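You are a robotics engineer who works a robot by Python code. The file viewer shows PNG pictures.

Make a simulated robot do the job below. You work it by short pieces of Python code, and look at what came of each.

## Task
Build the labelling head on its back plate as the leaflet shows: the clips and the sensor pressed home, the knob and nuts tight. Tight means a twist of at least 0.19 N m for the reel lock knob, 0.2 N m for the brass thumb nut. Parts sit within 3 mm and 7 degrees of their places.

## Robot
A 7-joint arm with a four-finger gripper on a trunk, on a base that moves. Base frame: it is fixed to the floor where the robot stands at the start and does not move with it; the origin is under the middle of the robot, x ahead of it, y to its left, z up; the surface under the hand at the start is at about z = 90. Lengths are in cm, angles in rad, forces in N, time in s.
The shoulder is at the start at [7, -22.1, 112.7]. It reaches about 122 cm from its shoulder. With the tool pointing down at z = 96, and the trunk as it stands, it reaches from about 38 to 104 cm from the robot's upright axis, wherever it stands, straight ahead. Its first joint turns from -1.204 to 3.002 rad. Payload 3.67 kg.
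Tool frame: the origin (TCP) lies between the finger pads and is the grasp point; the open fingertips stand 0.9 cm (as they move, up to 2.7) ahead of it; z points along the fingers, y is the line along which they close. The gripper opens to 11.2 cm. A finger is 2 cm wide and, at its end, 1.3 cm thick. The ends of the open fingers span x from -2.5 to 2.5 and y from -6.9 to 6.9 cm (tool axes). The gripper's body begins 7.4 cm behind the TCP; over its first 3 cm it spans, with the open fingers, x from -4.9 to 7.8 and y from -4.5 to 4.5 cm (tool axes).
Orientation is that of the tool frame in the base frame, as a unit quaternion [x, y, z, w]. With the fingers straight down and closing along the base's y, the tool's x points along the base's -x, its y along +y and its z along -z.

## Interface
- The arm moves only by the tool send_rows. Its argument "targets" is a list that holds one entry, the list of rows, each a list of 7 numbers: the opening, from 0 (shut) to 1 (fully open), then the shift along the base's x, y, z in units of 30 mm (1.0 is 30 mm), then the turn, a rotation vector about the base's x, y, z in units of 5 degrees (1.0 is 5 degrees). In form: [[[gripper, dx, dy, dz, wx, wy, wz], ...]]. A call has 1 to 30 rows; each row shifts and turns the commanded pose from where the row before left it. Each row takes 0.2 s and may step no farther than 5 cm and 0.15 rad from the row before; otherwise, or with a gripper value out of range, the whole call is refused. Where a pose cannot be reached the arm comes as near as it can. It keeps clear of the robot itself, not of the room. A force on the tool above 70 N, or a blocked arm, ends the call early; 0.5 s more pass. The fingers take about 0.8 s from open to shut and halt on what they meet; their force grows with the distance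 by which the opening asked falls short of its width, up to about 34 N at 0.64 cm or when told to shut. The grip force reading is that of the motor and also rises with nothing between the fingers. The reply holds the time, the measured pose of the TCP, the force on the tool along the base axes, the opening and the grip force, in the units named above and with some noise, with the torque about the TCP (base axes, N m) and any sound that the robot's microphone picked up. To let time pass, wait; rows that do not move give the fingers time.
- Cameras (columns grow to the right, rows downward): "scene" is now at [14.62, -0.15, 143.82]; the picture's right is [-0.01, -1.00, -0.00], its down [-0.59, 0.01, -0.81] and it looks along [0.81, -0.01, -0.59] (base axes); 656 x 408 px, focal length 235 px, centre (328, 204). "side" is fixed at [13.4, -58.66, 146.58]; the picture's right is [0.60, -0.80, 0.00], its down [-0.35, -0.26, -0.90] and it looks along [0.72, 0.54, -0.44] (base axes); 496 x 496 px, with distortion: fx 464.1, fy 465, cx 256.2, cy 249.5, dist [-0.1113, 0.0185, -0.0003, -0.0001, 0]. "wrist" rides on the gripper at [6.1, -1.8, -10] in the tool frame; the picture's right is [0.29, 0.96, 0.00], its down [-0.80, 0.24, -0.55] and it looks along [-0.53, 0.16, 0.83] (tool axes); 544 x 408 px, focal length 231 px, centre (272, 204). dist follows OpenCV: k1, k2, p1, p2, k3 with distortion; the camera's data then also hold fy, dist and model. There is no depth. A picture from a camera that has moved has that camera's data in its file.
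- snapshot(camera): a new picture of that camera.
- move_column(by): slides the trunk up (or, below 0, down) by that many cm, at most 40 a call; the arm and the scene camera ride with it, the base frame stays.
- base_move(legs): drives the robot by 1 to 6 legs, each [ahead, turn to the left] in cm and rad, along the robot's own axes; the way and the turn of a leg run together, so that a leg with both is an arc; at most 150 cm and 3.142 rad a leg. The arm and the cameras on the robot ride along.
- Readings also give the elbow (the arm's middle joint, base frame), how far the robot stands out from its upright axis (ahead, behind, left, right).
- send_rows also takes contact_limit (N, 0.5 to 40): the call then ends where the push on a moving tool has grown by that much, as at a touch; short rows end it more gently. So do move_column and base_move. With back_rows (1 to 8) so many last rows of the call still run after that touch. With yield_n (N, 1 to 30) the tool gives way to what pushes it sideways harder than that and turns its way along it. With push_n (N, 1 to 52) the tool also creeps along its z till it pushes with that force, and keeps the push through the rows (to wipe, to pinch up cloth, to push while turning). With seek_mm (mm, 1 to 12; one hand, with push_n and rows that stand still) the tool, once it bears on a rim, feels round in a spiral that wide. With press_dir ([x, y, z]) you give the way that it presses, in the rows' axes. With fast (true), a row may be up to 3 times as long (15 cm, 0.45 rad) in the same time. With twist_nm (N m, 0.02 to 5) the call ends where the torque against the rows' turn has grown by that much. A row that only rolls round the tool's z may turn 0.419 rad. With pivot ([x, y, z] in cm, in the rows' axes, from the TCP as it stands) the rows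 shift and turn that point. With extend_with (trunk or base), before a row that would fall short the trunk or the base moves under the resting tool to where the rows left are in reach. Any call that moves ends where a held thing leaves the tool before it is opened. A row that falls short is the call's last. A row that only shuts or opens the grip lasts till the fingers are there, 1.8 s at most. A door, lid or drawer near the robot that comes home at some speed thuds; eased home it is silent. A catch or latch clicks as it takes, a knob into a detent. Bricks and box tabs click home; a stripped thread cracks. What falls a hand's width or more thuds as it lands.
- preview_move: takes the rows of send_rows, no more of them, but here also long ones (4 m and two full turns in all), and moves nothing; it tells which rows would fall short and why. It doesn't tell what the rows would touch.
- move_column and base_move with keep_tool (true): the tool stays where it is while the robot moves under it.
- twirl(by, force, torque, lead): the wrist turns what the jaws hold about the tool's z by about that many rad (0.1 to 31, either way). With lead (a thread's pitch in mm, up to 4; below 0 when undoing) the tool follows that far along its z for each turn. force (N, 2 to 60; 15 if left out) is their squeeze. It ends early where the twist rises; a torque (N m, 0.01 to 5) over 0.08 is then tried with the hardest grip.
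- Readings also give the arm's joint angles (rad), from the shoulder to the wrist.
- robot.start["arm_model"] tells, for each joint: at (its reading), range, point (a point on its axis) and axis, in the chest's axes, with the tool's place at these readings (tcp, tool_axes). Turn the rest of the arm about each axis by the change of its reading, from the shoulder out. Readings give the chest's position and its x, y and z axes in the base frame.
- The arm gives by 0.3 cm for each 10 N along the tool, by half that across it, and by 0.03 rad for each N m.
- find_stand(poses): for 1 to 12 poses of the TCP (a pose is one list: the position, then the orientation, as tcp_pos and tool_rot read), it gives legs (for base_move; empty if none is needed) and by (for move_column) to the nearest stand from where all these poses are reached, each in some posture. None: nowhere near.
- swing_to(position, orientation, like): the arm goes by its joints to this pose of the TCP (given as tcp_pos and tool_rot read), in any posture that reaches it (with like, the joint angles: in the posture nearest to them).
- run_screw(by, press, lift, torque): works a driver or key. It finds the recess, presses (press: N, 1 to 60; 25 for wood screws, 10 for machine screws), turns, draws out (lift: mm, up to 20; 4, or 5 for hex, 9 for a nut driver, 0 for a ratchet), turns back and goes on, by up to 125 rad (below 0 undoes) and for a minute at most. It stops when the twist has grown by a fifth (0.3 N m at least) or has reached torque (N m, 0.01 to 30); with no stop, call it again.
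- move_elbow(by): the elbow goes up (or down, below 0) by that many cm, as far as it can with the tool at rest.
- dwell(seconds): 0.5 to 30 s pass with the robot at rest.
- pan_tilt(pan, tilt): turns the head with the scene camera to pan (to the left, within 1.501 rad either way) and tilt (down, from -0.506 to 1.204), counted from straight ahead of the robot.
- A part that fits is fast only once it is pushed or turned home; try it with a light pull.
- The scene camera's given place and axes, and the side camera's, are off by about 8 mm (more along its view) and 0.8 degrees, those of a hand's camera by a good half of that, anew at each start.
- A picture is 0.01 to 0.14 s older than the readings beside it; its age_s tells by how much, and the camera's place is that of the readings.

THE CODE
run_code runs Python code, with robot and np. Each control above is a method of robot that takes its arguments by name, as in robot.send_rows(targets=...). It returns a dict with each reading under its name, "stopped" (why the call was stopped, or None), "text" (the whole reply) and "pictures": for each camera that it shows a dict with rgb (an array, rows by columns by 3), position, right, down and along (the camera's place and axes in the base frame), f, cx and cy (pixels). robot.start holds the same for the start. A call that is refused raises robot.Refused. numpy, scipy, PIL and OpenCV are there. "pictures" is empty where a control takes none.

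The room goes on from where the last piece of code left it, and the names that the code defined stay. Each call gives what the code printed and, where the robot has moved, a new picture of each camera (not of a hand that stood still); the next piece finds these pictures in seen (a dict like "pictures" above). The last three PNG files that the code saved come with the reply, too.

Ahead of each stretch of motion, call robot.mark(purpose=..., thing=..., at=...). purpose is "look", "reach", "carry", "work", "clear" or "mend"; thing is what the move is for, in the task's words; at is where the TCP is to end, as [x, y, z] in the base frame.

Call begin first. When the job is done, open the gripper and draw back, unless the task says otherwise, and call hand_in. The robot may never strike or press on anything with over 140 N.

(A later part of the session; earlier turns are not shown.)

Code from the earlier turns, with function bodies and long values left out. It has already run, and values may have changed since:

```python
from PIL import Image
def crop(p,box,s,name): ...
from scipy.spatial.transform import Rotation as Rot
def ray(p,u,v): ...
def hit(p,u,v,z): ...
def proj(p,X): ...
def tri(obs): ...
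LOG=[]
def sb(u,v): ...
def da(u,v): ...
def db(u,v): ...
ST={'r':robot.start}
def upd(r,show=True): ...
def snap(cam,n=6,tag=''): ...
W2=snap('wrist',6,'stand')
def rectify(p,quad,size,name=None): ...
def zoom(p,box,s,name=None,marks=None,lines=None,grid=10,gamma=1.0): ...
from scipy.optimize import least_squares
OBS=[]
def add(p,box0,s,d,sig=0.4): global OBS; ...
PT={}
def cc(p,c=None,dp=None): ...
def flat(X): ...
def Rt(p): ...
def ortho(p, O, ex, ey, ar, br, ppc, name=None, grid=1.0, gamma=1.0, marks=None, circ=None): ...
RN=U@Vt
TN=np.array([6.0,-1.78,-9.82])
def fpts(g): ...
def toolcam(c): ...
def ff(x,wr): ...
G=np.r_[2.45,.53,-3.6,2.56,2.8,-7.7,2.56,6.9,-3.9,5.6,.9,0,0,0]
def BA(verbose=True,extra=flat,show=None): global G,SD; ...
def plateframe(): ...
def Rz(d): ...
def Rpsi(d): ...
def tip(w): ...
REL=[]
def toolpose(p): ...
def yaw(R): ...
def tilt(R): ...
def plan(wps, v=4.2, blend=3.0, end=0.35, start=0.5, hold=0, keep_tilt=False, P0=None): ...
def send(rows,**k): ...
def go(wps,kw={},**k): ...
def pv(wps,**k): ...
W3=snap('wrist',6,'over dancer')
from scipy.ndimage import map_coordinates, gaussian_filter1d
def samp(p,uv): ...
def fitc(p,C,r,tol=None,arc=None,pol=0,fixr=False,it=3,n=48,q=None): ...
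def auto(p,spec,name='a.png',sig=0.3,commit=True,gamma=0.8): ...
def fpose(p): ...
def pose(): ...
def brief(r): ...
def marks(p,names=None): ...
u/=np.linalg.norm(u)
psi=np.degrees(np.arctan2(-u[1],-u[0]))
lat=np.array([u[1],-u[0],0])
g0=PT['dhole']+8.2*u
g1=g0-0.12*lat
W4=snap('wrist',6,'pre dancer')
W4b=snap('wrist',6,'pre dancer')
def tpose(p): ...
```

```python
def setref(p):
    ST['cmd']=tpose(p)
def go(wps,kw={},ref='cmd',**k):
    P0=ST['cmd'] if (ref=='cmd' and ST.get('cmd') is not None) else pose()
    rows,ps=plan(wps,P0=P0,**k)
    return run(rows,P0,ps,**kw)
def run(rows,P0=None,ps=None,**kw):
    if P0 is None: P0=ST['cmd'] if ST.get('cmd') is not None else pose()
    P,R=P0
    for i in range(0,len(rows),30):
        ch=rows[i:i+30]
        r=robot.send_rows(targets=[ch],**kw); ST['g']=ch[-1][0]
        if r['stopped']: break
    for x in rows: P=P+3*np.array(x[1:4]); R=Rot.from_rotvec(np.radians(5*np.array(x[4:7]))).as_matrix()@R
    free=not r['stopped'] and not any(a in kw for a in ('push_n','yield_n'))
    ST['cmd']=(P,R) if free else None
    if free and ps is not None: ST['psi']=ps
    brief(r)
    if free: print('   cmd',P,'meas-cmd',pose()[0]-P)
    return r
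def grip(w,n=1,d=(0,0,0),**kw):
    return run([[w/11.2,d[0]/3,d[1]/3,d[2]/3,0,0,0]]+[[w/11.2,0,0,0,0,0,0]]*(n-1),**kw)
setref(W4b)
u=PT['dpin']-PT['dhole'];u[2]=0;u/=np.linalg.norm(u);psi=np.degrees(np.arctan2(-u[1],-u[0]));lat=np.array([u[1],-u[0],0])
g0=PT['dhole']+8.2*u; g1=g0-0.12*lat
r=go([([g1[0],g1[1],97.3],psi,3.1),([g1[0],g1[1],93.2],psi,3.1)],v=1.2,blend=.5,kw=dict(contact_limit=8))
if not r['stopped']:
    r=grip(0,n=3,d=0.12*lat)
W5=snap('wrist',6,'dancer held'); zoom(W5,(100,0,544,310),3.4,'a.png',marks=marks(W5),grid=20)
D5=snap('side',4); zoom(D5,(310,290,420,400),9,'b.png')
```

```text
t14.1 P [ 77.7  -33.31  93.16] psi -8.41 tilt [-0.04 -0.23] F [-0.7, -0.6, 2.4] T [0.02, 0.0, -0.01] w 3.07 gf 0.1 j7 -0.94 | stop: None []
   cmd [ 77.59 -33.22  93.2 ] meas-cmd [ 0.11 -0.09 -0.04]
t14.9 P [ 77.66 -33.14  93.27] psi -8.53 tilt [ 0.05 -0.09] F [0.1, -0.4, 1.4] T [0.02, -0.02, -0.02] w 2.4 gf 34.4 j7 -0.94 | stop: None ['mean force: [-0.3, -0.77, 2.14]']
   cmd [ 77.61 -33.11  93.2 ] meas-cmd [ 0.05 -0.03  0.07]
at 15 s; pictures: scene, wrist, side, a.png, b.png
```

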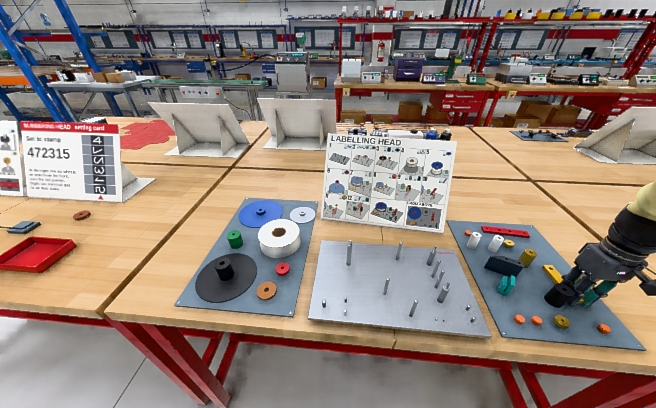

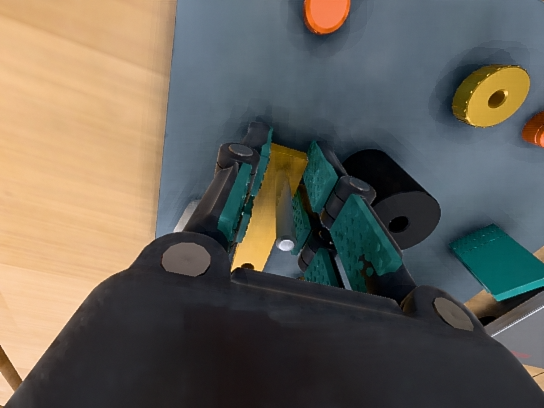

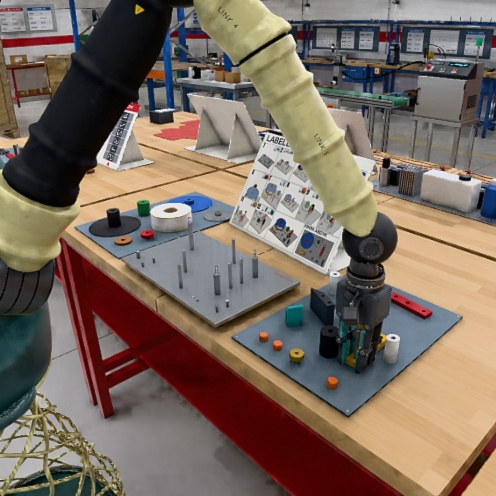

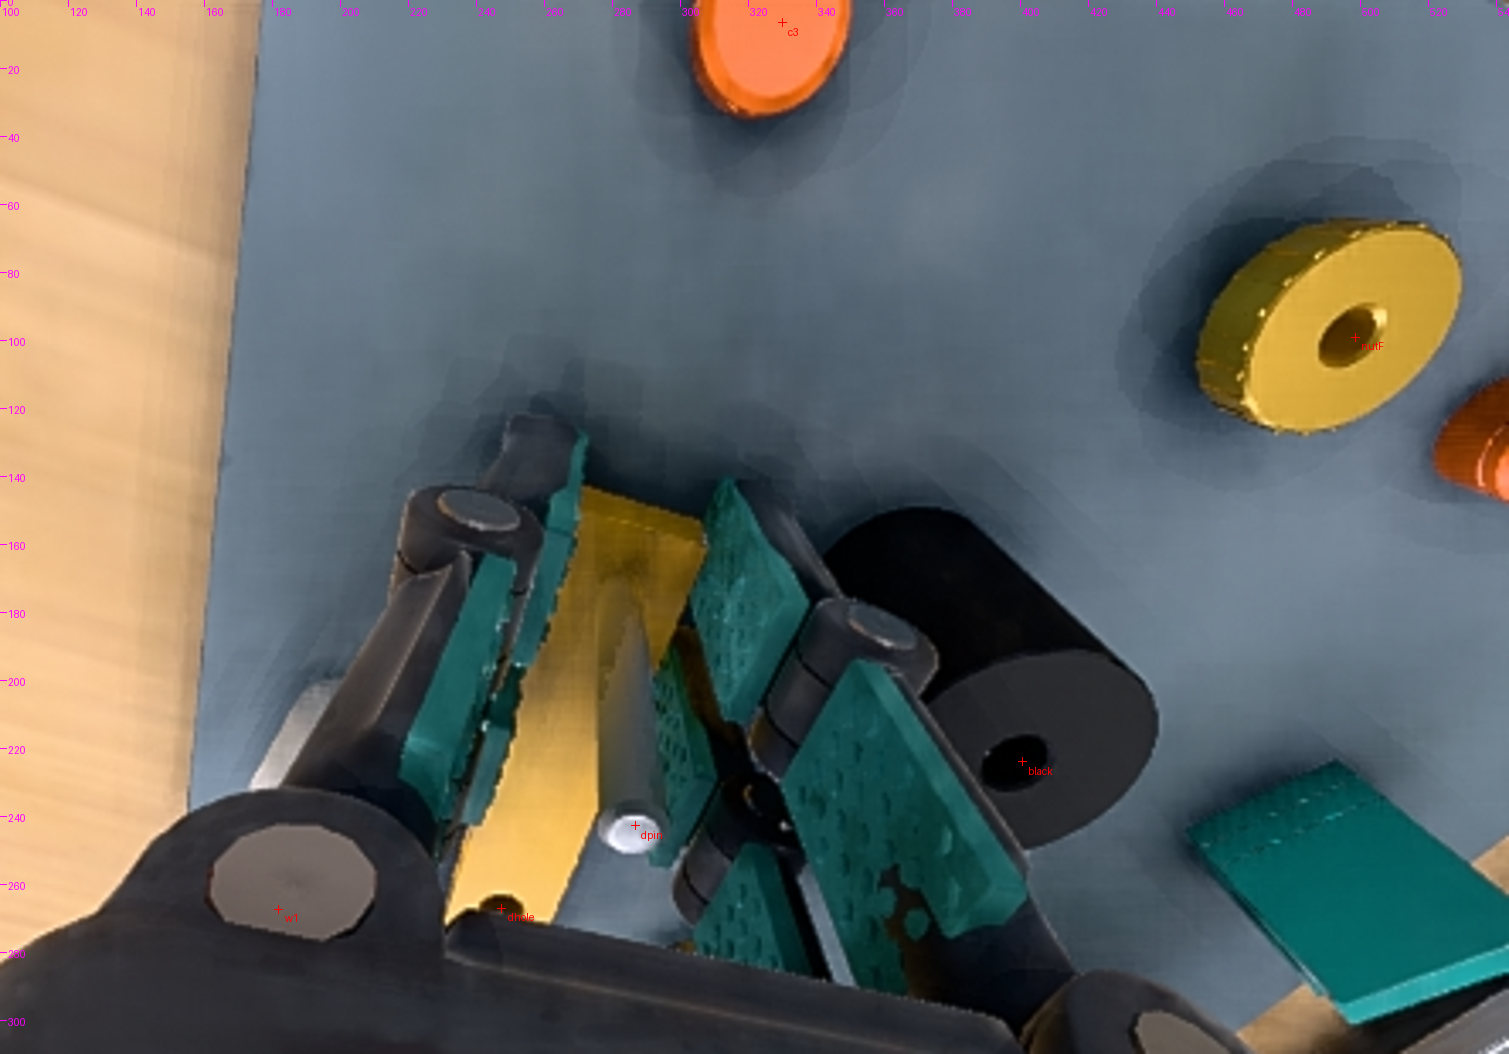

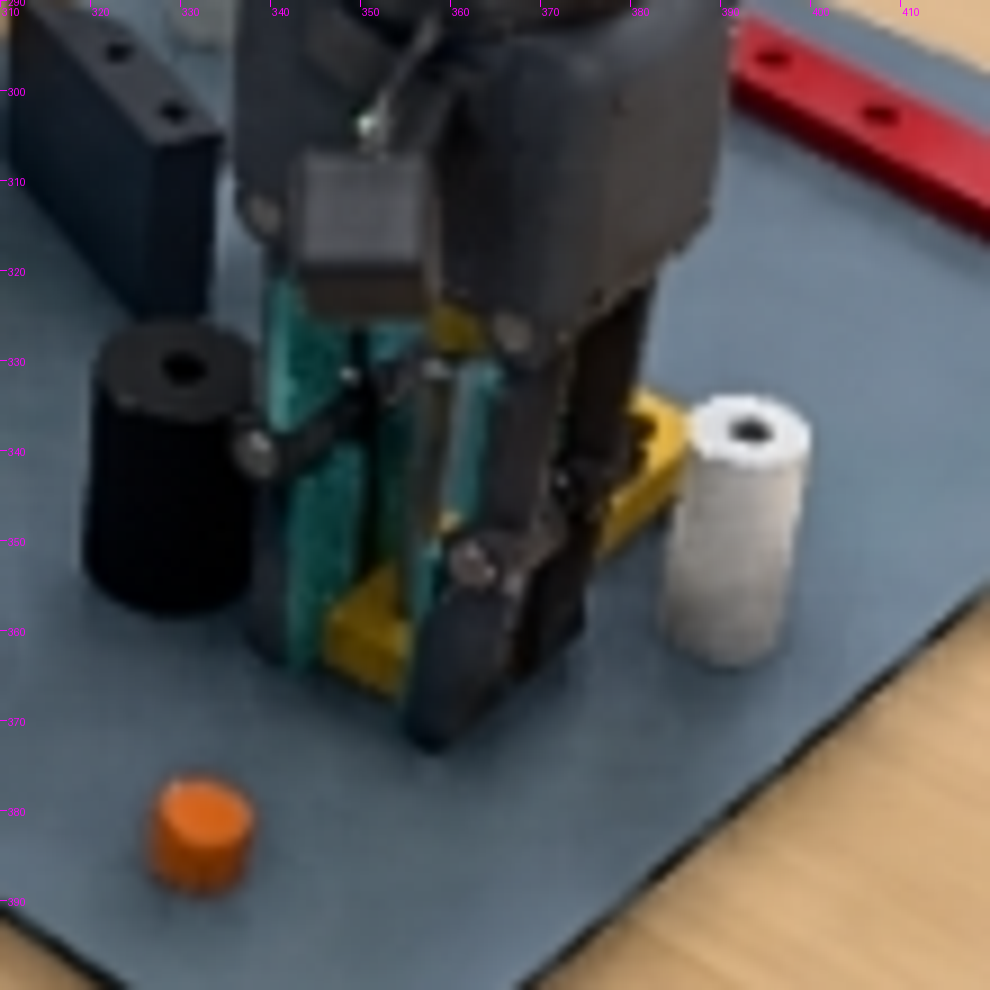

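```python
def snap(cam,n=6,tag='',_s=snap):
    q=_s(cam,n,tag); q['sp']=(0.07,0.0015); return q
W5['sp']=(0.07,0.0015)
o=auto(W5,dict(nutF=dict(r=.36,pol=1),black=dict(r=.45,pol=1),c3=dict(r=.89,arc=(-70,70),fixr=True,sig=.5)))
BA(show=W5['id'])
def inhand(p,X):
    P,R=tpose(p); return R.T@(np.array(X)-P)
o=auto(W5,dict(dpin=dict(r=.27,pol=-1),dhole=dict(r=.5,pol=1,fixr=True,arc=(110,240))),'b.png',commit=False)
for n in o: print(n,inhand(W5,o[n][0]),inhand(W5,PT[n]))
print(tpose(W5)[0])
def vcam(P,psi):
    R=Rpsi(psi); P=np.array(P,float)-R@G[11:]; Rc=R@RN
    return cc(dict(cam='wrist',position=P+R@TN,right=Rc[:,0],down=Rc[:,1],along=Rc[:,2],f=231.2,cx=272.,cy=204.))
PINS='piv stopF stopB reel rew idl1 idl2 postF shB shK postB sen1 sen2 peelF peelB pFL pBL pFR pBR'.split()
def vis(P,psi,names=PINS):
    q=vcam(P,psi); print(P,psi,{n:tuple(proj(q,PT[n])[0].round().astype(int).tolist()) for n in names if 0<proj(q,PT[n])[0][0]<544 and 0<proj(q,PT[n])[0][1]<300 and (PT[n]-q['position'])@q['along']>0})
vis([80,15,104],20);vis([82,18,104],35);vis([80,10,104],50);vis([78.5,21,102],78);vis([84,22,103],50)
```

```text
nutF C [ 71.78 -23.93  92.07] r 0.403 e 0.07 d [-0.   -0.04]
black C [ 77.29 -27.65  95.28] r 0.496 e 0.17 d [ 0.06 -0.05]
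c3 C [ 69.69 -32.56  91.62] r 0.890 e 0.07 d [-0.01 -0.1 ]
wrist [-0.45  0.22 -0.49] [-0.09 -0.08 -0.43] sd [0.07 0.13 0.21] [0.12 0.11 0.06]
G [ 2.47  0.52 -3.63  2.6   2.78 -7.68  2.59  6.88 -3.87  5.6   0.9   0.02  0.02  0.13] sd [0.06 0.06 0.22]
10 wrist dancer held n 3 rms 0.06 dp [ 0.    0.07 -0.05] [ 0.01 -0.    0.  ] []
dpin C [ 77.4  -32.99  97.36] r 0.288 e 0.08 d [0.07 0.1 ]
dhole C [ 85.67 -34.24  91.51] r 0.500 e 0.09 d [-0.04  0.12]
dpin [ 0.26  0.03 -4.13] [ 0.31 -0.08 -4.13]
dhole [-8.1   0.03  1.73] [-8.15 -0.08  1.73]
[ 77.65 -33.06  93.23]
[80, 15, 104] 20 {'piv': (378, 215), 'stopF': (368, 172), 'stopB': (340, 191), 'reel': (256, 299), 'rew': (118, 214), 'idl1': (252, 164), 'idl2': (248, 47), 'shB': (51, 41), 'shK': (30, 84), 'postB': (2, 132), 'pFL': (411, 206), 'pBL': (258, 293)}
[82, 18, 104] 35 {'piv': (354, 207), 'stopF': (355, 159), 'stopB': (323, 173), 'reel': (210, 266), 'rew': (61, 127), 'idl1': (243, 106), 'pFL': (384, 207), 'pBL': (210, 271)}
[80, 10, 104] 50 {'piv': (331, 270), 'stopF': (341, 237), 'stopB': (315, 241), 'rew': (119, 185), 'idl1': (275, 202), 'idl2': (330, 125), 'shB': (170, 17), 'shK': (115, 33), 'postB': (44, 52), 'sen1': (317, 33), 'sen2': (315, 6), 'pFL': (353, 271), 'pBL': (192, 292)}
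[78.5, 21, 102] 78 {'piv': (253, 220), 'stopF': (284, 179), 'stopB': (250, 170), 'reel': (34, 174), 'idl1': (225, 27), 'pFL': (275, 237), 'pBL': (41, 185)}
[84, 22, 103] 50 {'piv': (341, 191), 'stopF': (357, 135), 'stopB': (320, 143), 'reel': (165, 213), 'idl1': (257, 7), 'pFL': (369, 201), 'pBL': (162, 236)}
at 15 s; pictures: a.png, b.png
```

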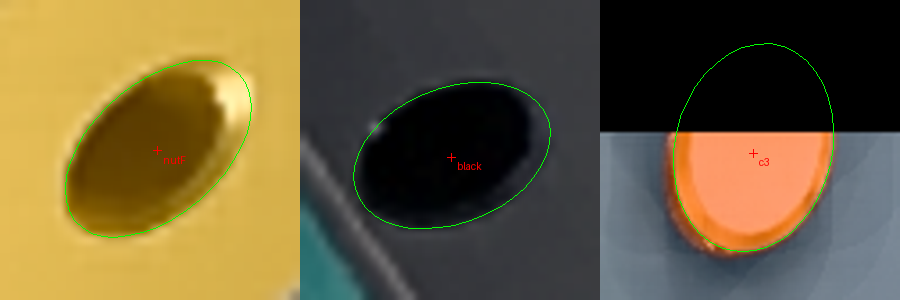

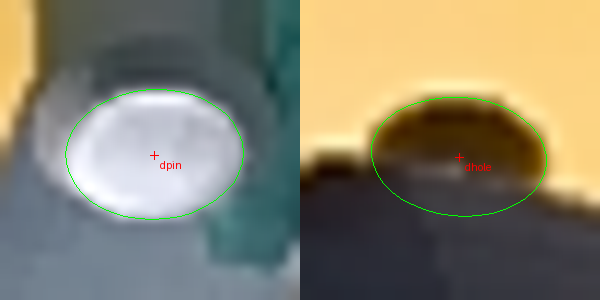

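```python
HD=np.array([-8.16,0.03,1.73])
vis([79.5,10,104.5],12)
robot.mark(purpose='carry',thing='dancer arm',at=[78.5,21.1,95.0])
c=ST['cmd'][0]
r=go([([c[0],c[1],103.5],-8.6,0),([78.5,-15,105],0,0),([79.5,10,104.5],12,0)],blend=[3,6],hold=1)
W6=snap('wrist',6,'over plate'); zoom(W6,(0,0,544,310),2.8,'a.png',marks=marks(W6),grid=20)
```

```text
[79.5, 10, 104.5] 12 {'piv': (420, 221), 'stopF': (406, 184), 'stopB': (380, 203), 'rew': (190, 250), 'idl1': (304, 195), 'idl2': (299, 103), 'postF': (159, 78), 'shB': (139, 124), 'shK': (122, 158), 'postB': (100, 197), 'sen1': (247, 37), 'sen2': (230, 20), 'pFL': (451, 208), 'pBR': (37, 155)}
t17.6 P [ 79.15   0.28 104.9 ] psi 7.42 tilt [-0.18 -0.31] F [0.2, -0.3, -1.1] T [-0.01, 0.1, -0.02] w 2.4 gf 33.5 j7 -0.82 | stop: None ["out of reach, approached as far as the arm can: row 11 (row 11: the arm would meet the robot's body; short by 1.1 cm and 0.017 rad)"]
   cmd [ 79.5  10.  104.5] meas-cmd [-0.35 -9.72  0.4 ]
at 18 s; pictures: scene, wrist, side, a.png
```

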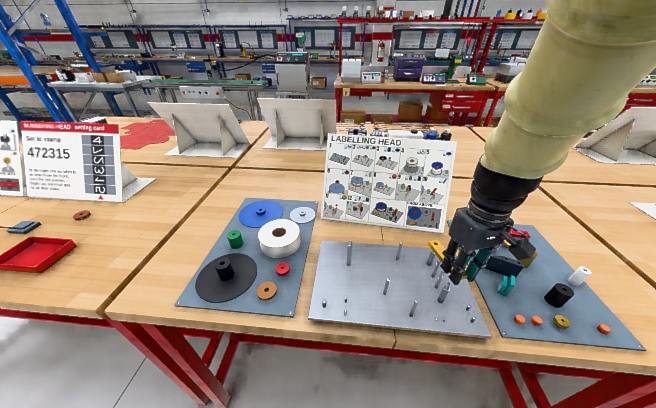

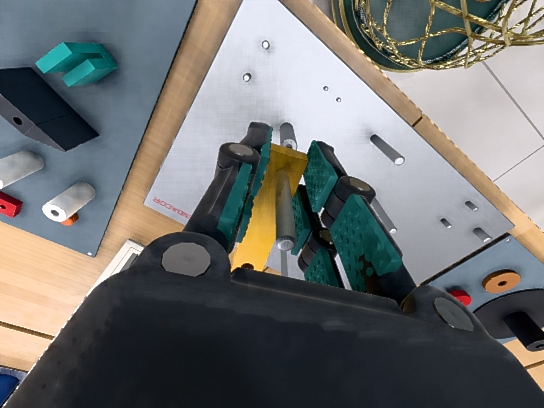

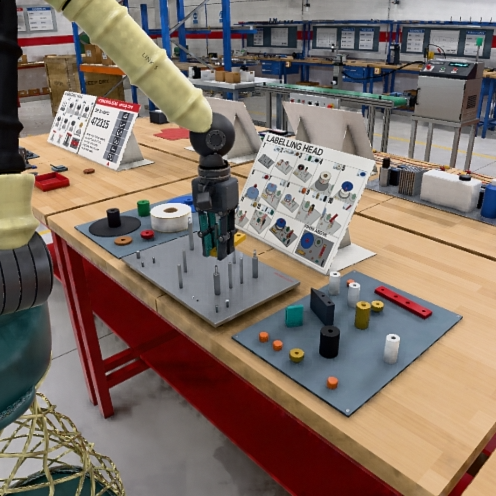

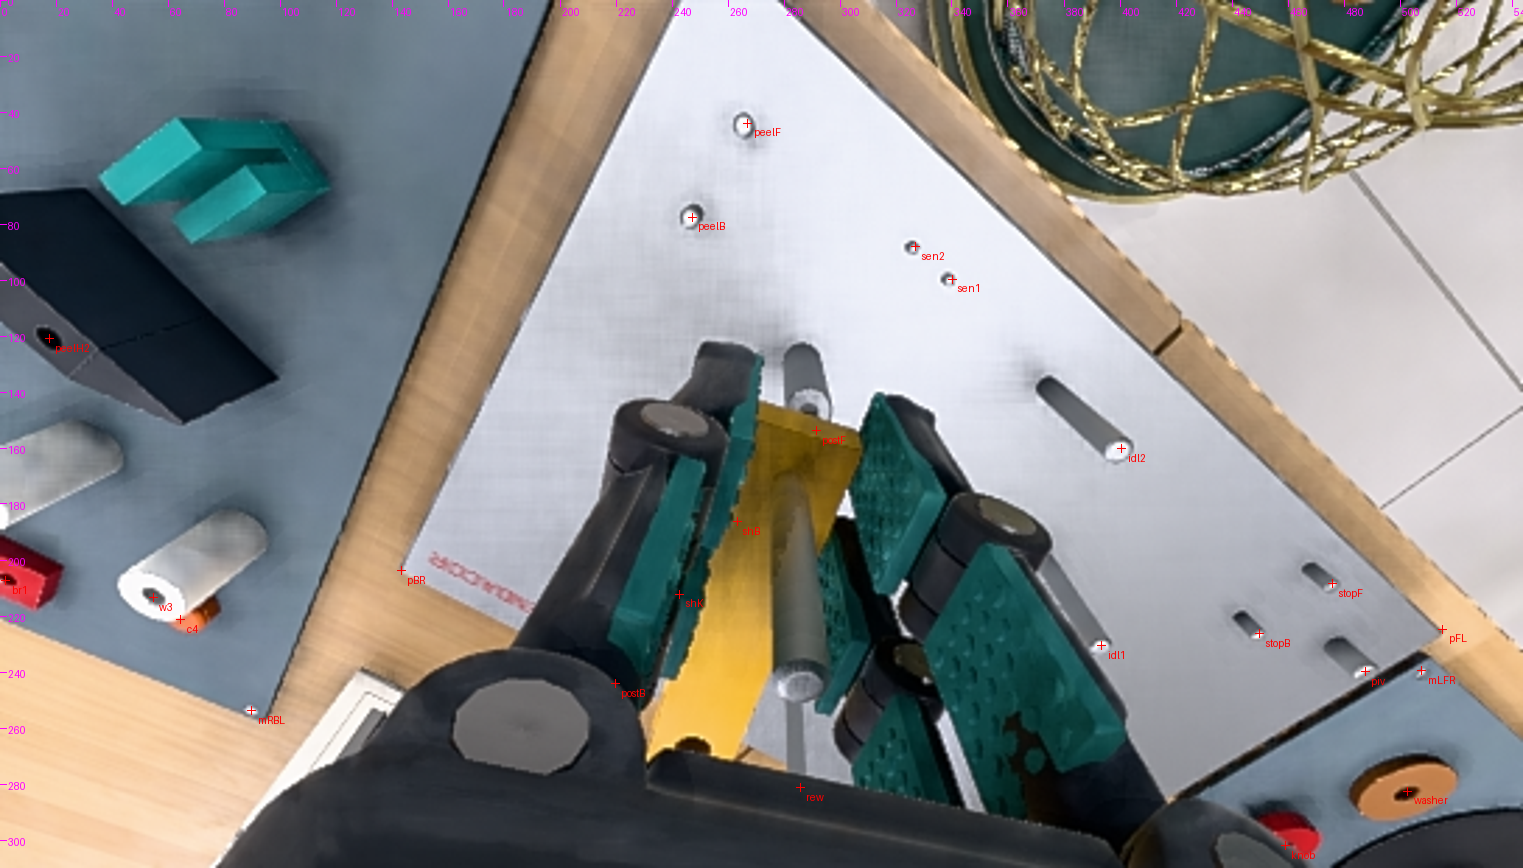

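```python
ST['cmd']=None
print(ST['r']['text'])
def pvl(wps,P0=None):
    # long rows preview
    P,R=pose() if P0 is None else P0
    rows=[]
    for w in wps:
        Rn=Rpsi(w[1]); rows.append([0.0]+[float(a) for a in (np.array(w[0])-P)/3]+[float(a) for a in np.degrees(Rot.from_matrix(Rn@R.T).as_rotvec())/5]);P,R=np.array(w[0],float),Rn
    t=robot.preview_move(targets=[rows])['text'];print(wps[-1],t);return t
pvl([([79.5,10,104.5],12)])
pvl([([79.5,10,104.5],40),([78.5,21,102],78),([78.5,21,95],78)])
pvl([([88,5,104.5],20),([88,20,104.5],50),([78.5,21,102],78),([78.5,21,95],78)])
pvl([([92,5,104.5],20),([92,21,104.5],20),([92,55,104.5],20),([119,50,104.5],20),([119,50,93],20)])
```

```text
clock: 17.6
tcp_pos: [79.24, 0.28, 104.95]
tool_rot: [-0.064, 0.998, -0.002, -0.002]
ft_force: [0.2, -0.3, -1.1]
torque: [-0.01, 0.1, -0.02]
width: 2.4
grasp_force: 33.5
joint angles: [2.96, -0.246, -0.305, 2.393, 0.445, -0.695, -0.817]
elbow: [52.6, 20.8, 162.07]
out of reach, approached as far as the arm can: row 11 (row 11: the arm would meet the robot's body; short by 1.1 cm and 0.017 rad)
joints allow a turn about the tool's z of: [0.0, -2.094]
trunk travel left (down, up): [-57.5, 26.5]
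robot x, y, heading: [33.7, 32.76, -0.062]
stands out: [54.5, 28.0, 30.0, 35.7]
chest position: [33.9, 32.41, 112.65]
chest axes: [[0.9977, -0.0675, -0.0002], [0.0675, 0.9977, 0.0009], [0.0001, -0.0009, 1.0]]
head pan, tilt: [-0.01, 0.627]
([79.5, 10, 104.5], 12) would fall short: row 1 (row 1: the arm would meet the robot's body; short by 9.8 cm and 0.07 rad; another posture of the arm reaches the last pose; with extend_with the robot looks for a place from which the rows are in reach)
([78.5, 21, 95], 78) would fall short: row 1, 2, 3 (row 1: the arm would meet the robot's body; short by 9.8 cm and 0.559 rad; another posture of the arm reaches the last pose; with extend_with the robot looks for a place from which the rows are in reach)
([78.5, 21, 95], 78) every row is in reach
([119, 50, 93], 20) every row is in reach
at 18 s; pictures: scene, wrist, side
```

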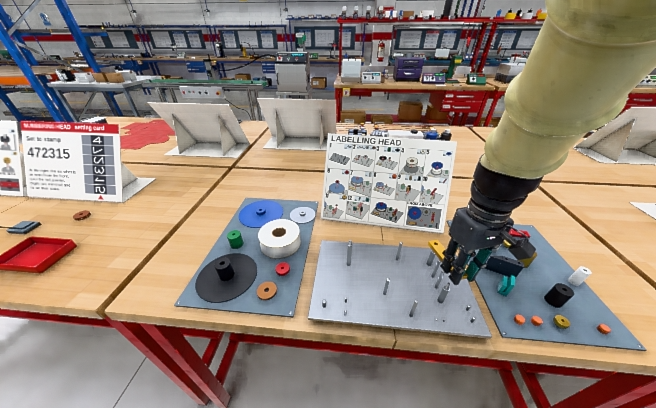

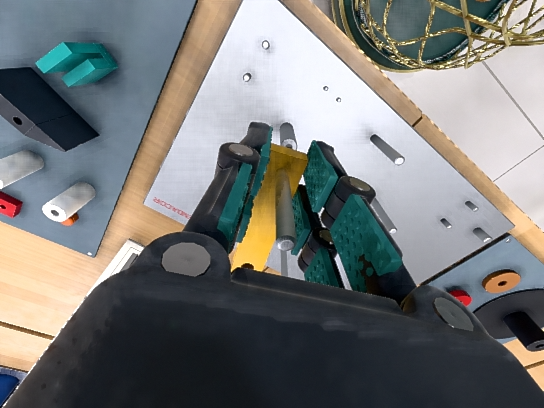

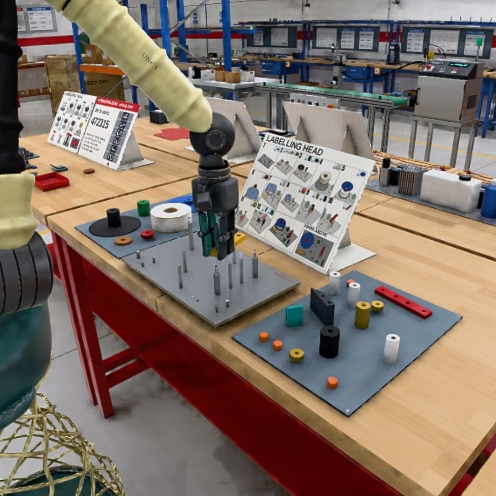

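```python
AM=robot.start['arm_model'];AP=np.array(AM['point']);AX=np.array(AM['axis']);AX/=np.linalg.norm(AX,axis=1)[:,None];AQ=np.array(AM['at']);AR=np.array(AM['range'])
def fk(q):
    pts=np.vstack([AP,AM['tcp']]);R=np.array(AM['tool_axes']).T
    for i in range(6,-1,-1):
        Ri=Rot.from_rotvec(AX[i]*(q[i]-AQ[i])).as_matrix(); pts[i+1:]=(pts[i+1:]-AP[i])@Ri.T+AP[i]; R=Ri@R
    return pts,R
q=np.array(ST['r']['joint angles'])
for j4 in (0.035,0.3,0.5,0.7,1.0,2.2,2.3,2.4,2.513):
    qq=q.copy();qq[3]=j4;p,_=fk(qq);print(j4,np.linalg.norm(p[5]-p[1]).round(1),end='; ')
ch=np.array(ST['r']['chest position']);A=np.array(ST['r']['chest axes']).T
print()
for back in (0,5,7,9):
    sh=ch+A@(AP[1]-[back,0,0])
    print(back,{n:round(float(np.linalg.norm(np.r_[PT[n][:2],z+22.2]-sh)),1) for n,z in dict(sen1=95.5,peelF=97,idl2=96,c1=93.2,blue=93.5,grey=93.3,hub=96,green=95,br4=93).items()})
```

```text
0.035 100.1; 0.3 100.0; 0.5 98.7; 0.7 96.5; 1.0 91.3; 2.2 52.0; 2.3 47.7; 2.4 43.2; 2.513 38.1; 
0 {'sen1': 35.8, 'peelF': 37.1, 'idl2': 37.0, 'c1': 42.5, 'blue': 89.6, 'grey': 81.6, 'hub': 69.7, 'green': 79.2, 'br4': 77.2}
5 {'sen1': 40.8, 'peelF': 41.8, 'idl2': 42.0, 'c1': 46.7, 'blue': 93.9, 'grey': 86.2, 'hub': 73.4, 'green': 83.2, 'br4': 81.4}
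7 {'sen1': 42.8, 'peelF': 43.7, 'idl2': 43.9, 'c1': 48.5, 'blue': 95.7, 'grey': 88.1, 'hub': 74.9, 'green': 84.8, 'br4': 83.1}
9 {'sen1': 44.7, 'peelF': 45.6, 'idl2': 45.9, 'c1': 50.3, 'blue': 97.5, 'grey': 90.0, 'hub': 76.4, 'green': 86.4, 'br4': 84.8}
at 18 s; pictures: none, as the robot has not moved
```

```python
robot.mark(purpose='carry',thing='dancer arm',at=[78.5,21.1,95.0])
r=brief(robot.base_move(legs=[[-7,0]],keep_tool=True)); print(r['joint angles'],r['elbow'],r['chest position'])
pvl([([79.5,10,104.5],40),([78.5,21,102],78),([78.5,21,95],78)])
pvl([([79.5,10,104.5],40),([78.5,21,102],78),([78.5,21,95],78),([80,22,106],70),([105,33,106],20),([117,34.5,94],0),([110,25,108],0),([92,7.5,104],0),([92,7.5,95],0),([92,7.5,106],0),([86,43,106],0),([86,43,93],0),([86,43,108],0),([92,22,108],0),([119,50,106],0),([119,50,93],0),([92,22,110],0),([82,-37,104],0),([82,-37,95],0),([82,-37,108],0),([78.5,21,108],0),([76,9.6,108],0),([74,4,95],0)])
```

```text
t19.9 P [ 79.38   0.41 104.9 ] psi 7.46 tilt [ 0.12 -0.35] F [-1.0, -0.3, -1.4] T [-0.02, 0.03, 0.02] w 2.4 gf 34.1 j7 -0.78 | stop: None []
[2.857, -0.237, -0.302, 2.248, 0.454, -0.731, -0.782] [50.88, 20.37, 160.67] [27.0, 32.98, 112.78]
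([78.5, 21, 95], 78) every row is in reach
Traceback (most recent call last):
  File "code24", line 5, in <module>
    pvl([([79.5,10,104.5],40),([78.5,21,102],78),([78.5,21,95],78),([80,22,106],70),([105,33,106],20),([117,34.5,94],0),([110,25,108],0),([92,7.5,104],0),([92,7.5,95],0),([92,7.5,106],0),([86,43,106],0),([86,43,93],0),([86,43,108],0),([92,22,108],0),([119,50,106],0),([119,50,93],0),([92,22,110],0),([82,-37,104],0),([82,-37,95],0),([82,-37,108],0),([78.5,21,108],0),([76,9.6,108],0),([74,4,95],0)])
    ~~~^^^^^^^^^^^^^^^^^^^^^^^^^^^^^^^^^^^^^^^^^^^^^^^^^^^^^^^^^^^^^^^^^^^^^^^^^^^^^^^^^^^^^^^^^^^^^^^^^^^^^^^^^^^^^^^^^^^^^^^^^^^^^^^^^^^^^^^^^^^^^^^^^^^^^^^^^^^^^^^^^^^^^^^^^^^^^^^^^^^^^^^^^^^^^^^^^^^^^^^^^^^^^^^^^^^^^^^^^^^^^^^^^^^^^^^^^^^^^^^^^^^^^^^^^^^^^^^^^^^^^^^^^^^^^^^^^^^^^^^^^^^^^^^^^^^^^^^^^^^^^^^^^^^^^^^^^^^^^^^^^^^^^^^^^^^^^^^^^^^^^^^^^^^^^^^^^^^^^^^^^^^^^^^^^^^^^^^^^^^^^^^^^^^^^^^^
  File "code22", line 10, in pvl
    t=robot.preview_move(targets=[rows])['text'];print(wps[-1],t);return t
      ~~~~~~~~~~~~~~~~~~^^^^^^^^^^^^^^^^
Refused: row 20 goes too far
at 20 s; pictures: scene, wrist, side
```

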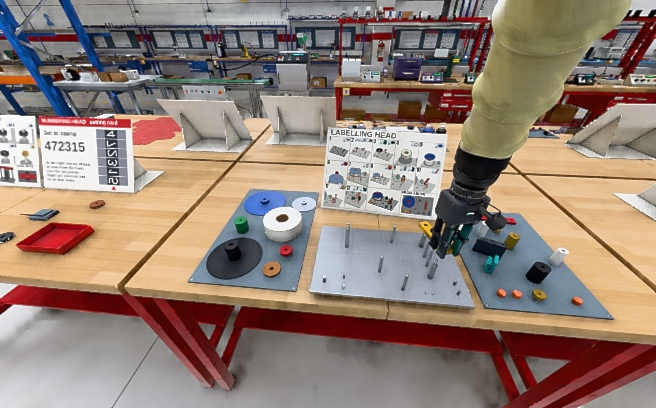

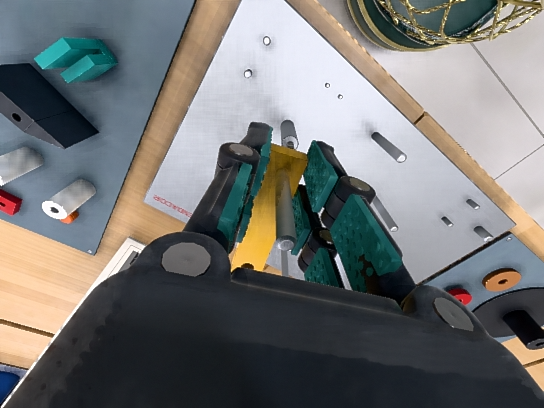

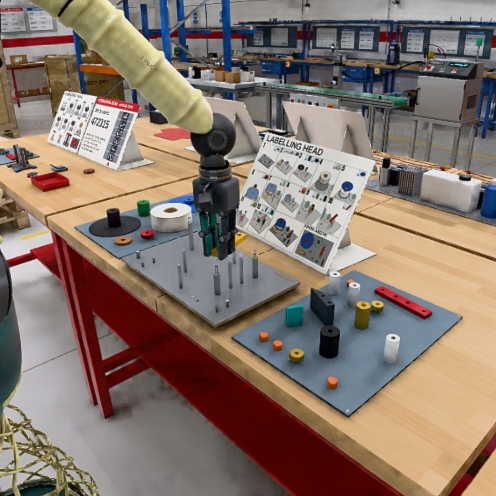

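```python
PR=dict(piv=.45,stopF=.25,stopB=.25,reel=.5,rew=.3,idl1=.38,idl2=.38,postF=.7,postB=.7,shB=.38,shK=.38,sen1=.18,sen2=.18,peelF=.28,peelB=.28)
def zplate(): return np.mean([PT[k][2] for k in ('pFL','pFR','pBL','pBR')])
def silh(q,C,r,h0,h1,base=True,nl=14,nb=13):
    a=np.arctan2(*(q['position']-C)[1::-1]); d=np.linalg.norm((q['position']-C)[:2]); b=np.arccos(min(r/d,.99))
    X=[];N=[]
    for sg in (1,-1):
        n=np.array([np.cos(a+sg*b),np.sin(a+sg*b),0])
        for h in np.linspace(h0,h1,nl): X.append(C+r*n+[0,0,h]);N.append(n)
    if base:
        for t in np.linspace(-b*.9,b*.9,nb):
            n=np.array([np.cos(a+t),np.sin(a+t),0]);X.append(C+r*n);N.append(n)
    return np.array(X),np.array(N)
def fitcyl(p,C,r,h0,h1,base=True,tol=2.2,pol=0,fixr=False,q=None):
    q=cc(p) if q is None else q;C=np.array(C,float);C0=C.copy();r0=r
    for k in range(3):
        X,N=silh(q,C,r,h0,h1,base); uv=proj(q,X)
        T=np.cross(N,[0,0,1.]);T[:28]=[0,0,1]
        t=proj(q,X+.01*T)-uv;n=np.c_[t[:,1],-t[:,0]];n/=np.linalg.norm(n,axis=1)[:,None]
        n*=np.sign(((proj(q,X+.01*N)-uv)*n).sum(1))[:,None]
        ss=np.linspace(-1,1,41)*(tol if k==0 else min(tol,1.6)); v=samp(p,uv[:,None]+n[:,None]*ss[None,:,None])
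        g=gaussian_filter1d(v,0.5/(ss[1]-ss[0]),axis=1,order=1,mode='nearest'); m=np.linalg.norm(g,axis=-1) if pol==0 else np.maximum(pol*g.sum(-1),0)
        j=m[:,1:-1].argmax(1)+1;i=np.arange(len(j));a,b,c=m[i,j-1],m[i,j],m[i,j+1];off=np.clip(.5*(a-c)/np.minimum(a-2*b+c,-1e-9),-1,1)
        E=uv+n*(ss[j]+off*(ss[1]-ss[0]))[:,None];w=np.minimum(b/np.percentile(b,50),1)*(j>1)*(j<39)
        def f(x):
            X,_=silh(q,np.r_[x[:2],C[2]],x[2],h0,h1,base); return np.r_[w*((proj(q,X)-E)*n).sum(1),(x[:2]-C0[:2])/1.0,(x[2]-r0)/(.003 if fixr else 1)]
        s=least_squares(f,np.r_[C[:2],r],loss='cauchy',f_scale=.3);C[:2]=s.x[:2];r=s.x[2]
    return C,r,np.median(np.abs(s.fun[:-3]))
def pins(p,names,name='a.png',sig=.3,commit=True,gamma=1.0):
    q=cc(p);tiles=[];zp=zplate();out={}
    for n in names:
        k={}
        if isinstance(n,tuple): n,k=n[0],dict(n[1])
        H=PT[n][2]-zp; h1=k.pop('h1',{'postF':4.8,'postB':4.8,'reel':7}.get(n,H-.2)); sg=k.pop('sig',sig); h0=k.pop('h0',0.05)
        C,r,e=fitcyl(p,np.r_[PT[n][:2],zp],PR[n],h0,h1,pol=k.pop('pol',1),**k); out[n]=C
        print(n,C,'r %.3f e %.2f'%(r,e),'d',(C-PT[n])[:2]);u=proj(q,C)[0]
        if commit:
            add(p,(0,0),1,{n+'_b':u},sg); PT.setdefault(n+'_b',C.copy())
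        X,_=silh(q,C,r,h0,h1);L=proj(q,X);top=proj(q,C+[0,0,H])[0];m=(u+top)/2;h=int(max(np.abs(L-m).max()*1.2+4,10))
        box=(int(m[0])-h,int(m[1])-h,int(m[0])+h,int(m[1])+h)
        tiles.append(zoom(p,box,300/(2*h),marks=[(*u,n),tuple(top)],lines=[L[:14],L[14:28],L[28:]],grid=0,gamma=gamma))
    im=Image.new('RGB',(300*min(5,len(tiles)),300*((len(tiles)+4)//5)))
    for k,t in enumerate(tiles): im.paste(t,(300*(k%5),300*(k//5)))
    im.save(name);return out
_flat=flat
def flat2(X):
    r=list(_flat(X));zp=np.mean([X[k][2] for k in ('pFL','pFR','pBL','pBR')])
    for n in X:
        if n.endswith('_b'): r+=list((X[n]-np.r_[X[n[:-2]][:2],zp])/0.005)
    return np.array(r)
W7=snap('wrist',6,'over plate 2'); S7=snap('scene',6,'stand2')
pins(W2,['peelB','sen1','sen2','idl2','idl1','postF','shB','shK','postB','rew','reel','stopF','stopB'],'a.png',sig=.25)
pins(W6,['idl2','stopF','stopB','piv',('postF',dict(h1=3.5))],'b.png')
pins(W7,['idl2','stopF','stopB','piv',('postF',dict(h1=3.5))],'c.png')
```

```text
peelB [76.18 -3.93 92.01] r 0.264 e 0.10 d [0.01 0.03]
sen1 [74.43  4.44 92.01] r 0.225 e 0.06 d [-0.01  0.1 ]
sen2 [74.12  2.84 92.01] r 0.206 e 0.06 d [0.01 0.09]
idl2 [76.01  9.7  92.01] r 0.374 e 0.05 d [0.03 0.13]
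idl1 [81.98 14.13 92.01] r 0.382 e 0.14 d [0.02 0.15]
postF [78.94  1.27 92.01] r 0.678 e 0.07 d [0.09 0.1 ]
shB [82.61  0.56 92.01] r 0.380 e 0.11 d [0.06 0.1 ]
shK [85.82 -0.06 92.01] r 0.387 e 0.11 d [0.03 0.11]
postB [89.94 -0.89 92.01] r 0.677 e 0.08 d [0.06 0.05]
rew [92.41  7.49 92.01] r 0.373 e 0.05 d [0.07 0.07]
reel [91.91 21.54 92.01] r 0.583 e 0.05 d [0.03 0.11]
stopF [77.62 24.71 92.01] r 0.296 e 0.08 d [0.02 0.21]
stopB [80.77 24.08 92.01] r 0.287 e 0.08 d [0.03 0.18]
idl2 [76.07  9.64 92.01] r 0.387 e 0.05 d [0.08 0.08]
stopF [77.7  24.76 92.01] r 0.289 e 0.06 d [0.1  0.25]
stopB [80.86 24.13 92.01] r 0.290 e 0.07 d [0.12 0.23]
piv [80.25 29.4  92.01] r 0.492 e 0.06 d [0.05 0.28]
postF [79.    1.16 92.01] r 0.684 e 0.09 d [ 0.16 -0.01]
idl2 [76.09  9.72 92.01] r 0.389 e 0.06 d [0.11 0.16]
stopF [77.73 24.76 92.01] r 0.288 e 0.07 d [0.13 0.25]
stopB [80.88 24.14 92.01] r 0.276 e 0.06 d [0.14 0.24]
piv [80.28 29.38 92.01] r 0.485 e 0.06 d [0.07 0.26]
postF [79.02  1.25 92.01] r 0.687 e 0.10 d [0.18 0.08]
at 20 s; pictures: a.png, b.png, c.png
```

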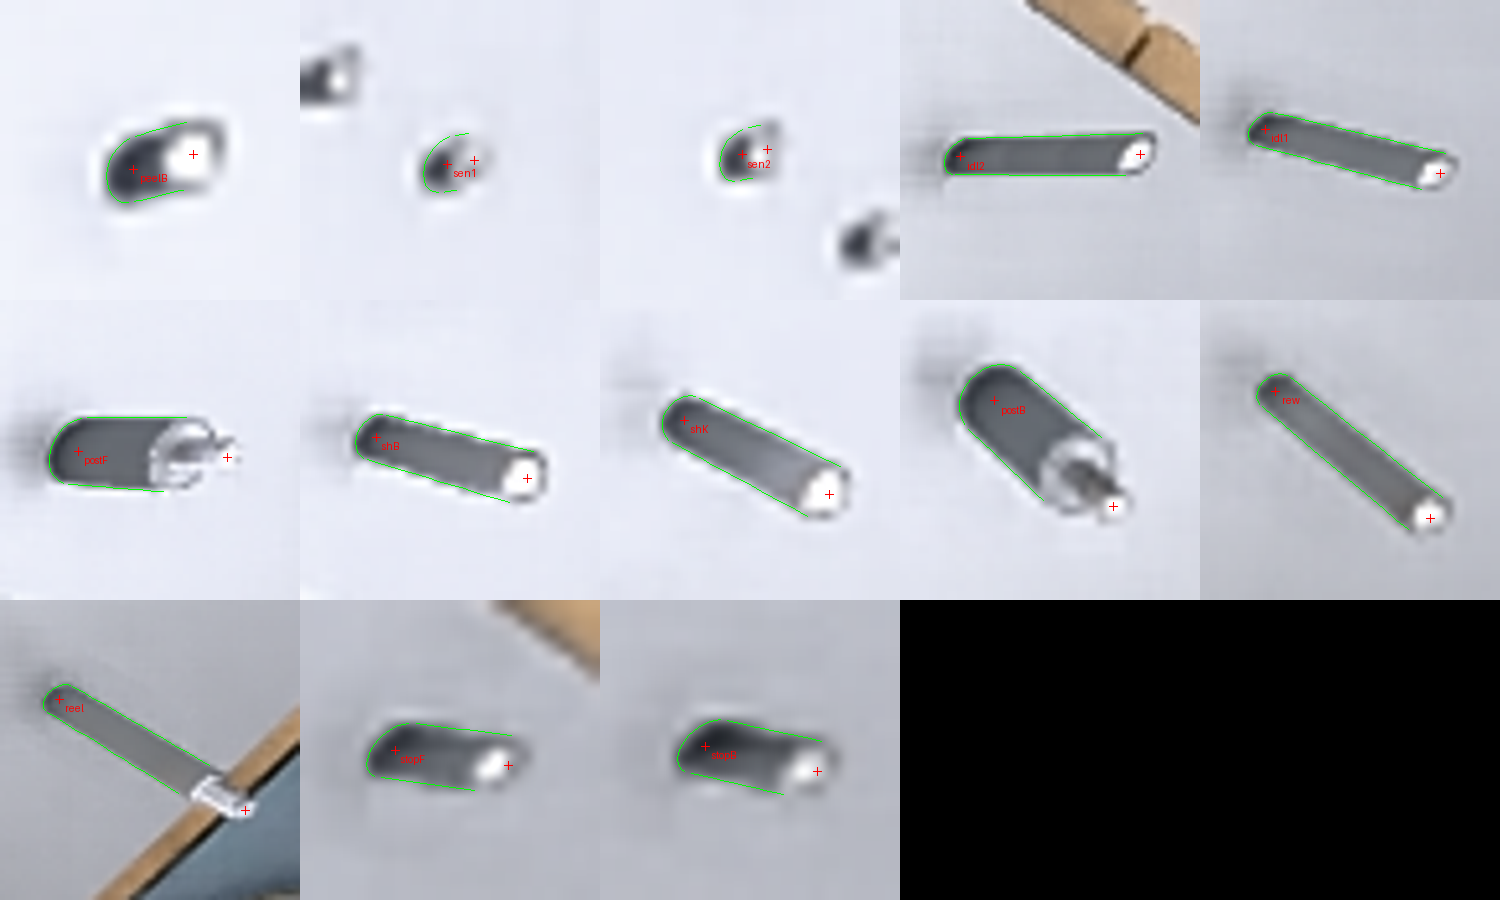

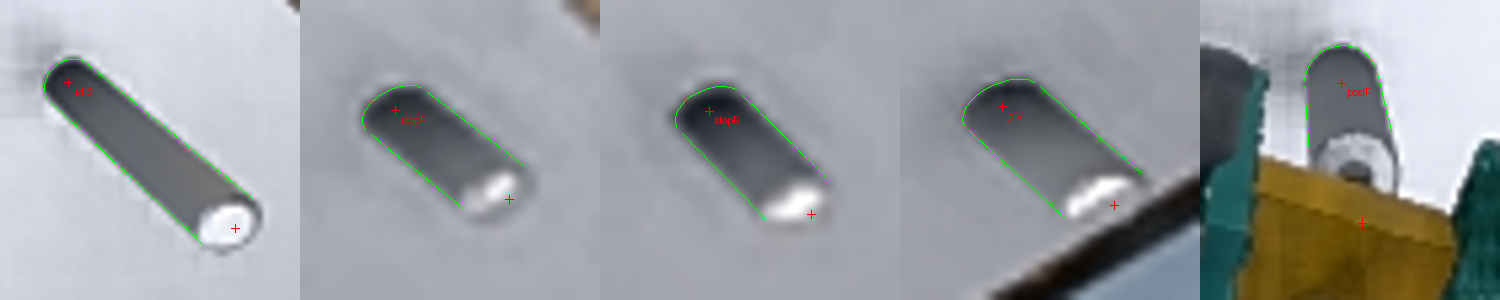

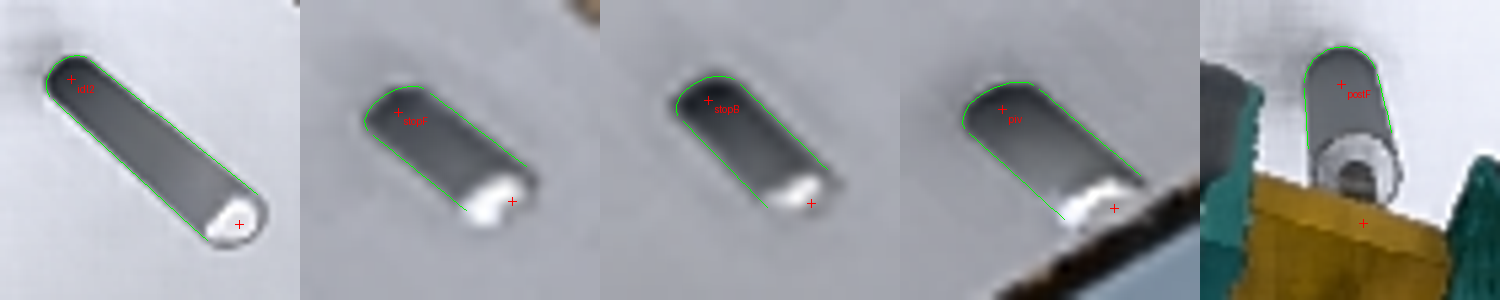

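```python
def flat2(X):
    r=list(_flat(X));B=[n for n in X if n.endswith('_b')];zp=np.mean([X[n][2] for n in B])
    for n in B: r+=list((X[n]-np.r_[X[n[:-2]][:2],zp])/0.005)
    return np.array(r)
def zplate(): return np.mean([PT[n][2] for n in PT if n.endswith('_b')])
for p,nm in ((W6,'a.png'),(W7,'b.png')):
    auto(p,dict(peelF=dict(r=.25,pol=-1,tol=.15),peelB=dict(r=.25,pol=-1,tol=.15),sen1=dict(r=.2,tol=.15),sen2=dict(r=.2,tol=.15),idl2=dict(r=.3,pol=-1,tol=.12),w3=dict(r=.42,pol=1),peelH2=dict(r=.35,pol=1),washer=dict(r=.6,pol=1,sig=.4),mRBL=dict(r=.3,pol=-1,sig=.5)),nm)
# single base points need a second view to enter the fit: let the tie to the top stand for it
import inspect
_OBS2=None
def BA2(**k):
    global OBS
    keep=list(OBS); cnt={}
    for o in OBS: cnt[o[0]]=cnt.get(o[0],0)+1
    OBS=keep+[(o[0],o[1],o[2],o[3],1e3) for o in keep if cnt[o[0]]==1 and o[0].endswith('_b')]
    try: BA(extra=flat2,**k)
    finally: OBS=keep
BA2()
def showplate():
    O,ex,ey=plateframe();zp=zplate();print(O,np.degrees(np.arctan2(ex[1],ex[0])),'zplate',zp)
    for n in PINS[:15]: d=PT[n]-O; print(n,PT[n],np.array([d@ex,d@ey,PT[n][2]-zp]),SD[n])
showplate()
for p in (W6,W7): print(tpose(p)[0],fpose(p)[0],p['tcp'])
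```

```text
peelF C [73.49 -3.47 93.58] r 0.191 e 0.04 d [ 0.1  -0.08]
peelB C [76.22 -4.   93.58] r 0.196 e 0.08 d [ 0.05 -0.05]
sen1 C [74.51  4.35 92.47] r 0.155 e 0.16 d [0.07 0.01]
sen2 C [74.19  2.67 92.47] r 0.219 e 0.12 d [ 0.08 -0.07]
idl2 C [76.09  9.53 97.96] r 0.298 e 0.13 d [ 0.11 -0.04]
w3 C [ 96.67 -18.11  95.29] r 0.389 e 0.10 d [-0.07  0.04]
peelH2 C [ 87.15 -20.47  95.27] r 0.323 e 0.10 d [-0.01  0.02]
washer C [86.58 43.63 91.16] r 0.618 e 0.11 d [0.18 0.16]
mRBL C [108.83 -17.53  90.29] r 0.286 e 0.09 d [-0.01 -0.02]
peelF C [73.51 -3.38 93.58] r 0.192 e 0.04 d [0.12 0.  ]
peelB C [76.21 -3.89 93.58] r 0.225 e 0.20 d [0.04 0.07]
sen1 C [74.52  4.28 92.47] r 0.189 e 0.08 d [ 0.08 -0.06]
sen2 C [74.2   2.78 92.47] r 0.227 e 0.13 d [0.09 0.03]
idl2 C [76.08  9.63 97.96] r 0.270 e 0.20 d [0.1  0.07]
w3 C [ 96.7  -18.09  95.29] r 0.385 e 0.17 d [-0.05  0.06]
peelH2 C [ 87.18 -20.44  95.27] r 0.320 e 0.08 d [0.02 0.04]
washer C [86.53 43.48 91.16] r 0.617 e 0.16 d [0.14 0.  ]
mRBL C [108.91 -17.49  90.29] r 0.274 e 0.07 d [0.07 0.02]
wrist [-0.45  0.21 -0.49] [-0.08 -0.08 -0.44] sd [0.06 0.13 0.21] [0.09 0.09 0.06]
G [ 2.47  0.52 -3.63  2.61  2.78 -7.68  2.59  6.88 -3.87  5.6   0.9   0.02  0.02  0.13] sd [0.06 0.06 0.22]
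0 scene start n 18 rms 0.23 dp [-0.02 -0.01  0.03] [0.01 0.   0.01] []
2 wrist start n 18 rms 0.13 dp [ 0.01 -0.01  0.07] [ 0.02 -0.02  0.  ] []
3 wrist drive n 6 rms 0.08 dp [-0.   -0.01 -0.02] [-0.01  0.01 -0.02] []
4 wrist stand n 50 rms 0.22 dp [ 0.01 -0.03  0.02] [-0.01 -0.02  0.  ] []
5 scene stand n 47 rms 0.21 dp [ 0.02  0.   -0.  ] [-0.    0.   -0.02] []
6 side stand n 48 rms 0.18 dp [-0.  0.  0.] [ 0. -0.  0.] []
7 wrist over dancer n 12 rms 0.10 dp [ 0.05 -0.   -0.04] [-0.03  0.02  0.03] []
9 wrist pre dancer n 7 rms 0.10 dp [-0.06 -0.01  0.04] [ 0.02 -0.02  0.  ] []
10 wrist dancer held n 3 rms 0.06 dp [ 0.    0.07 -0.05] [ 0.01 -0.01 -0.  ] []
12 wrist over plate n 14 rms 0.43 dp [-0.02  0.02 -0.  ] [-0.    0.03  0.02] [('sen2', [0.9, 0.1]), ('idl2', [1.1, -0.1])]
13 wrist over plate 2 n 14 rms 0.33 dp [-0.03 -0.01  0.  ] [-0.02  0.05  0.02] [('sen1', [1.0, 0.3])]
[85.97 11.16 92.01] -10.982246715788285 zplate 92.00678619470933
piv [80.25 29.36 93.96] [-9.08 16.78  1.95] [0.1  0.13 0.28]
stopF [77.61 24.67 93.47] [-10.78  11.67   1.46] [0.09 0.1  0.26]
stopB [80.76 24.04 93.48] [-7.57 11.65  1.47] [0.09 0.11 0.26]
reel [ 91.9   21.51 101.2 ] [ 3.85 11.29  9.19] [0.11 0.11 0.26]
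rew [92.38  7.46 98.71] [ 7.   -2.41  6.71] [0.1  0.1  0.26]
idl1 [81.97 14.06 97.95] [-4.48  2.09  5.94] [0.09 0.1  0.25]
idl2 [76.    9.63 97.94] [-9.49 -3.4   5.94] [0.08 0.08 0.25]
postF [78.92  1.24 98.95] [ -5.02 -11.08   6.94] [0.09 0.08 0.25]
shB [82.59  0.52 98.38] [ -1.29 -11.09   6.37] [0.09 0.08 0.25]
shK [85.8  -0.11 98.38] [  1.99 -11.09   6.37] [0.09 0.08 0.25]
postB [89.92 -0.91 98.94] [  6.18 -11.09   6.93] [0.1  0.09 0.25]
sen1 [74.43  4.36 92.45] [-10.02  -8.87   0.44] [0.09 0.08 0.25]
sen2 [74.12  2.77 92.45] [-10.03 -10.49   0.44] [0.08 0.08 0.25]
peelF [73.44 -3.41 93.58] [ -9.52 -16.69   1.57] [0.08 0.07 0.25]
peelB [76.17 -3.94 93.58] [ -6.73 -16.69   1.57] [0.09 0.07 0.25]
[ 79.12   0.3  104.89] [ 79.15   0.28 104.9 ] [ 79.24   0.28 104.95]
[ 79.33   0.4  104.9 ] [ 79.38   0.41 104.9 ] [ 79.46   0.29 105.02]
at 20 s; pictures: a.png, b.png
```

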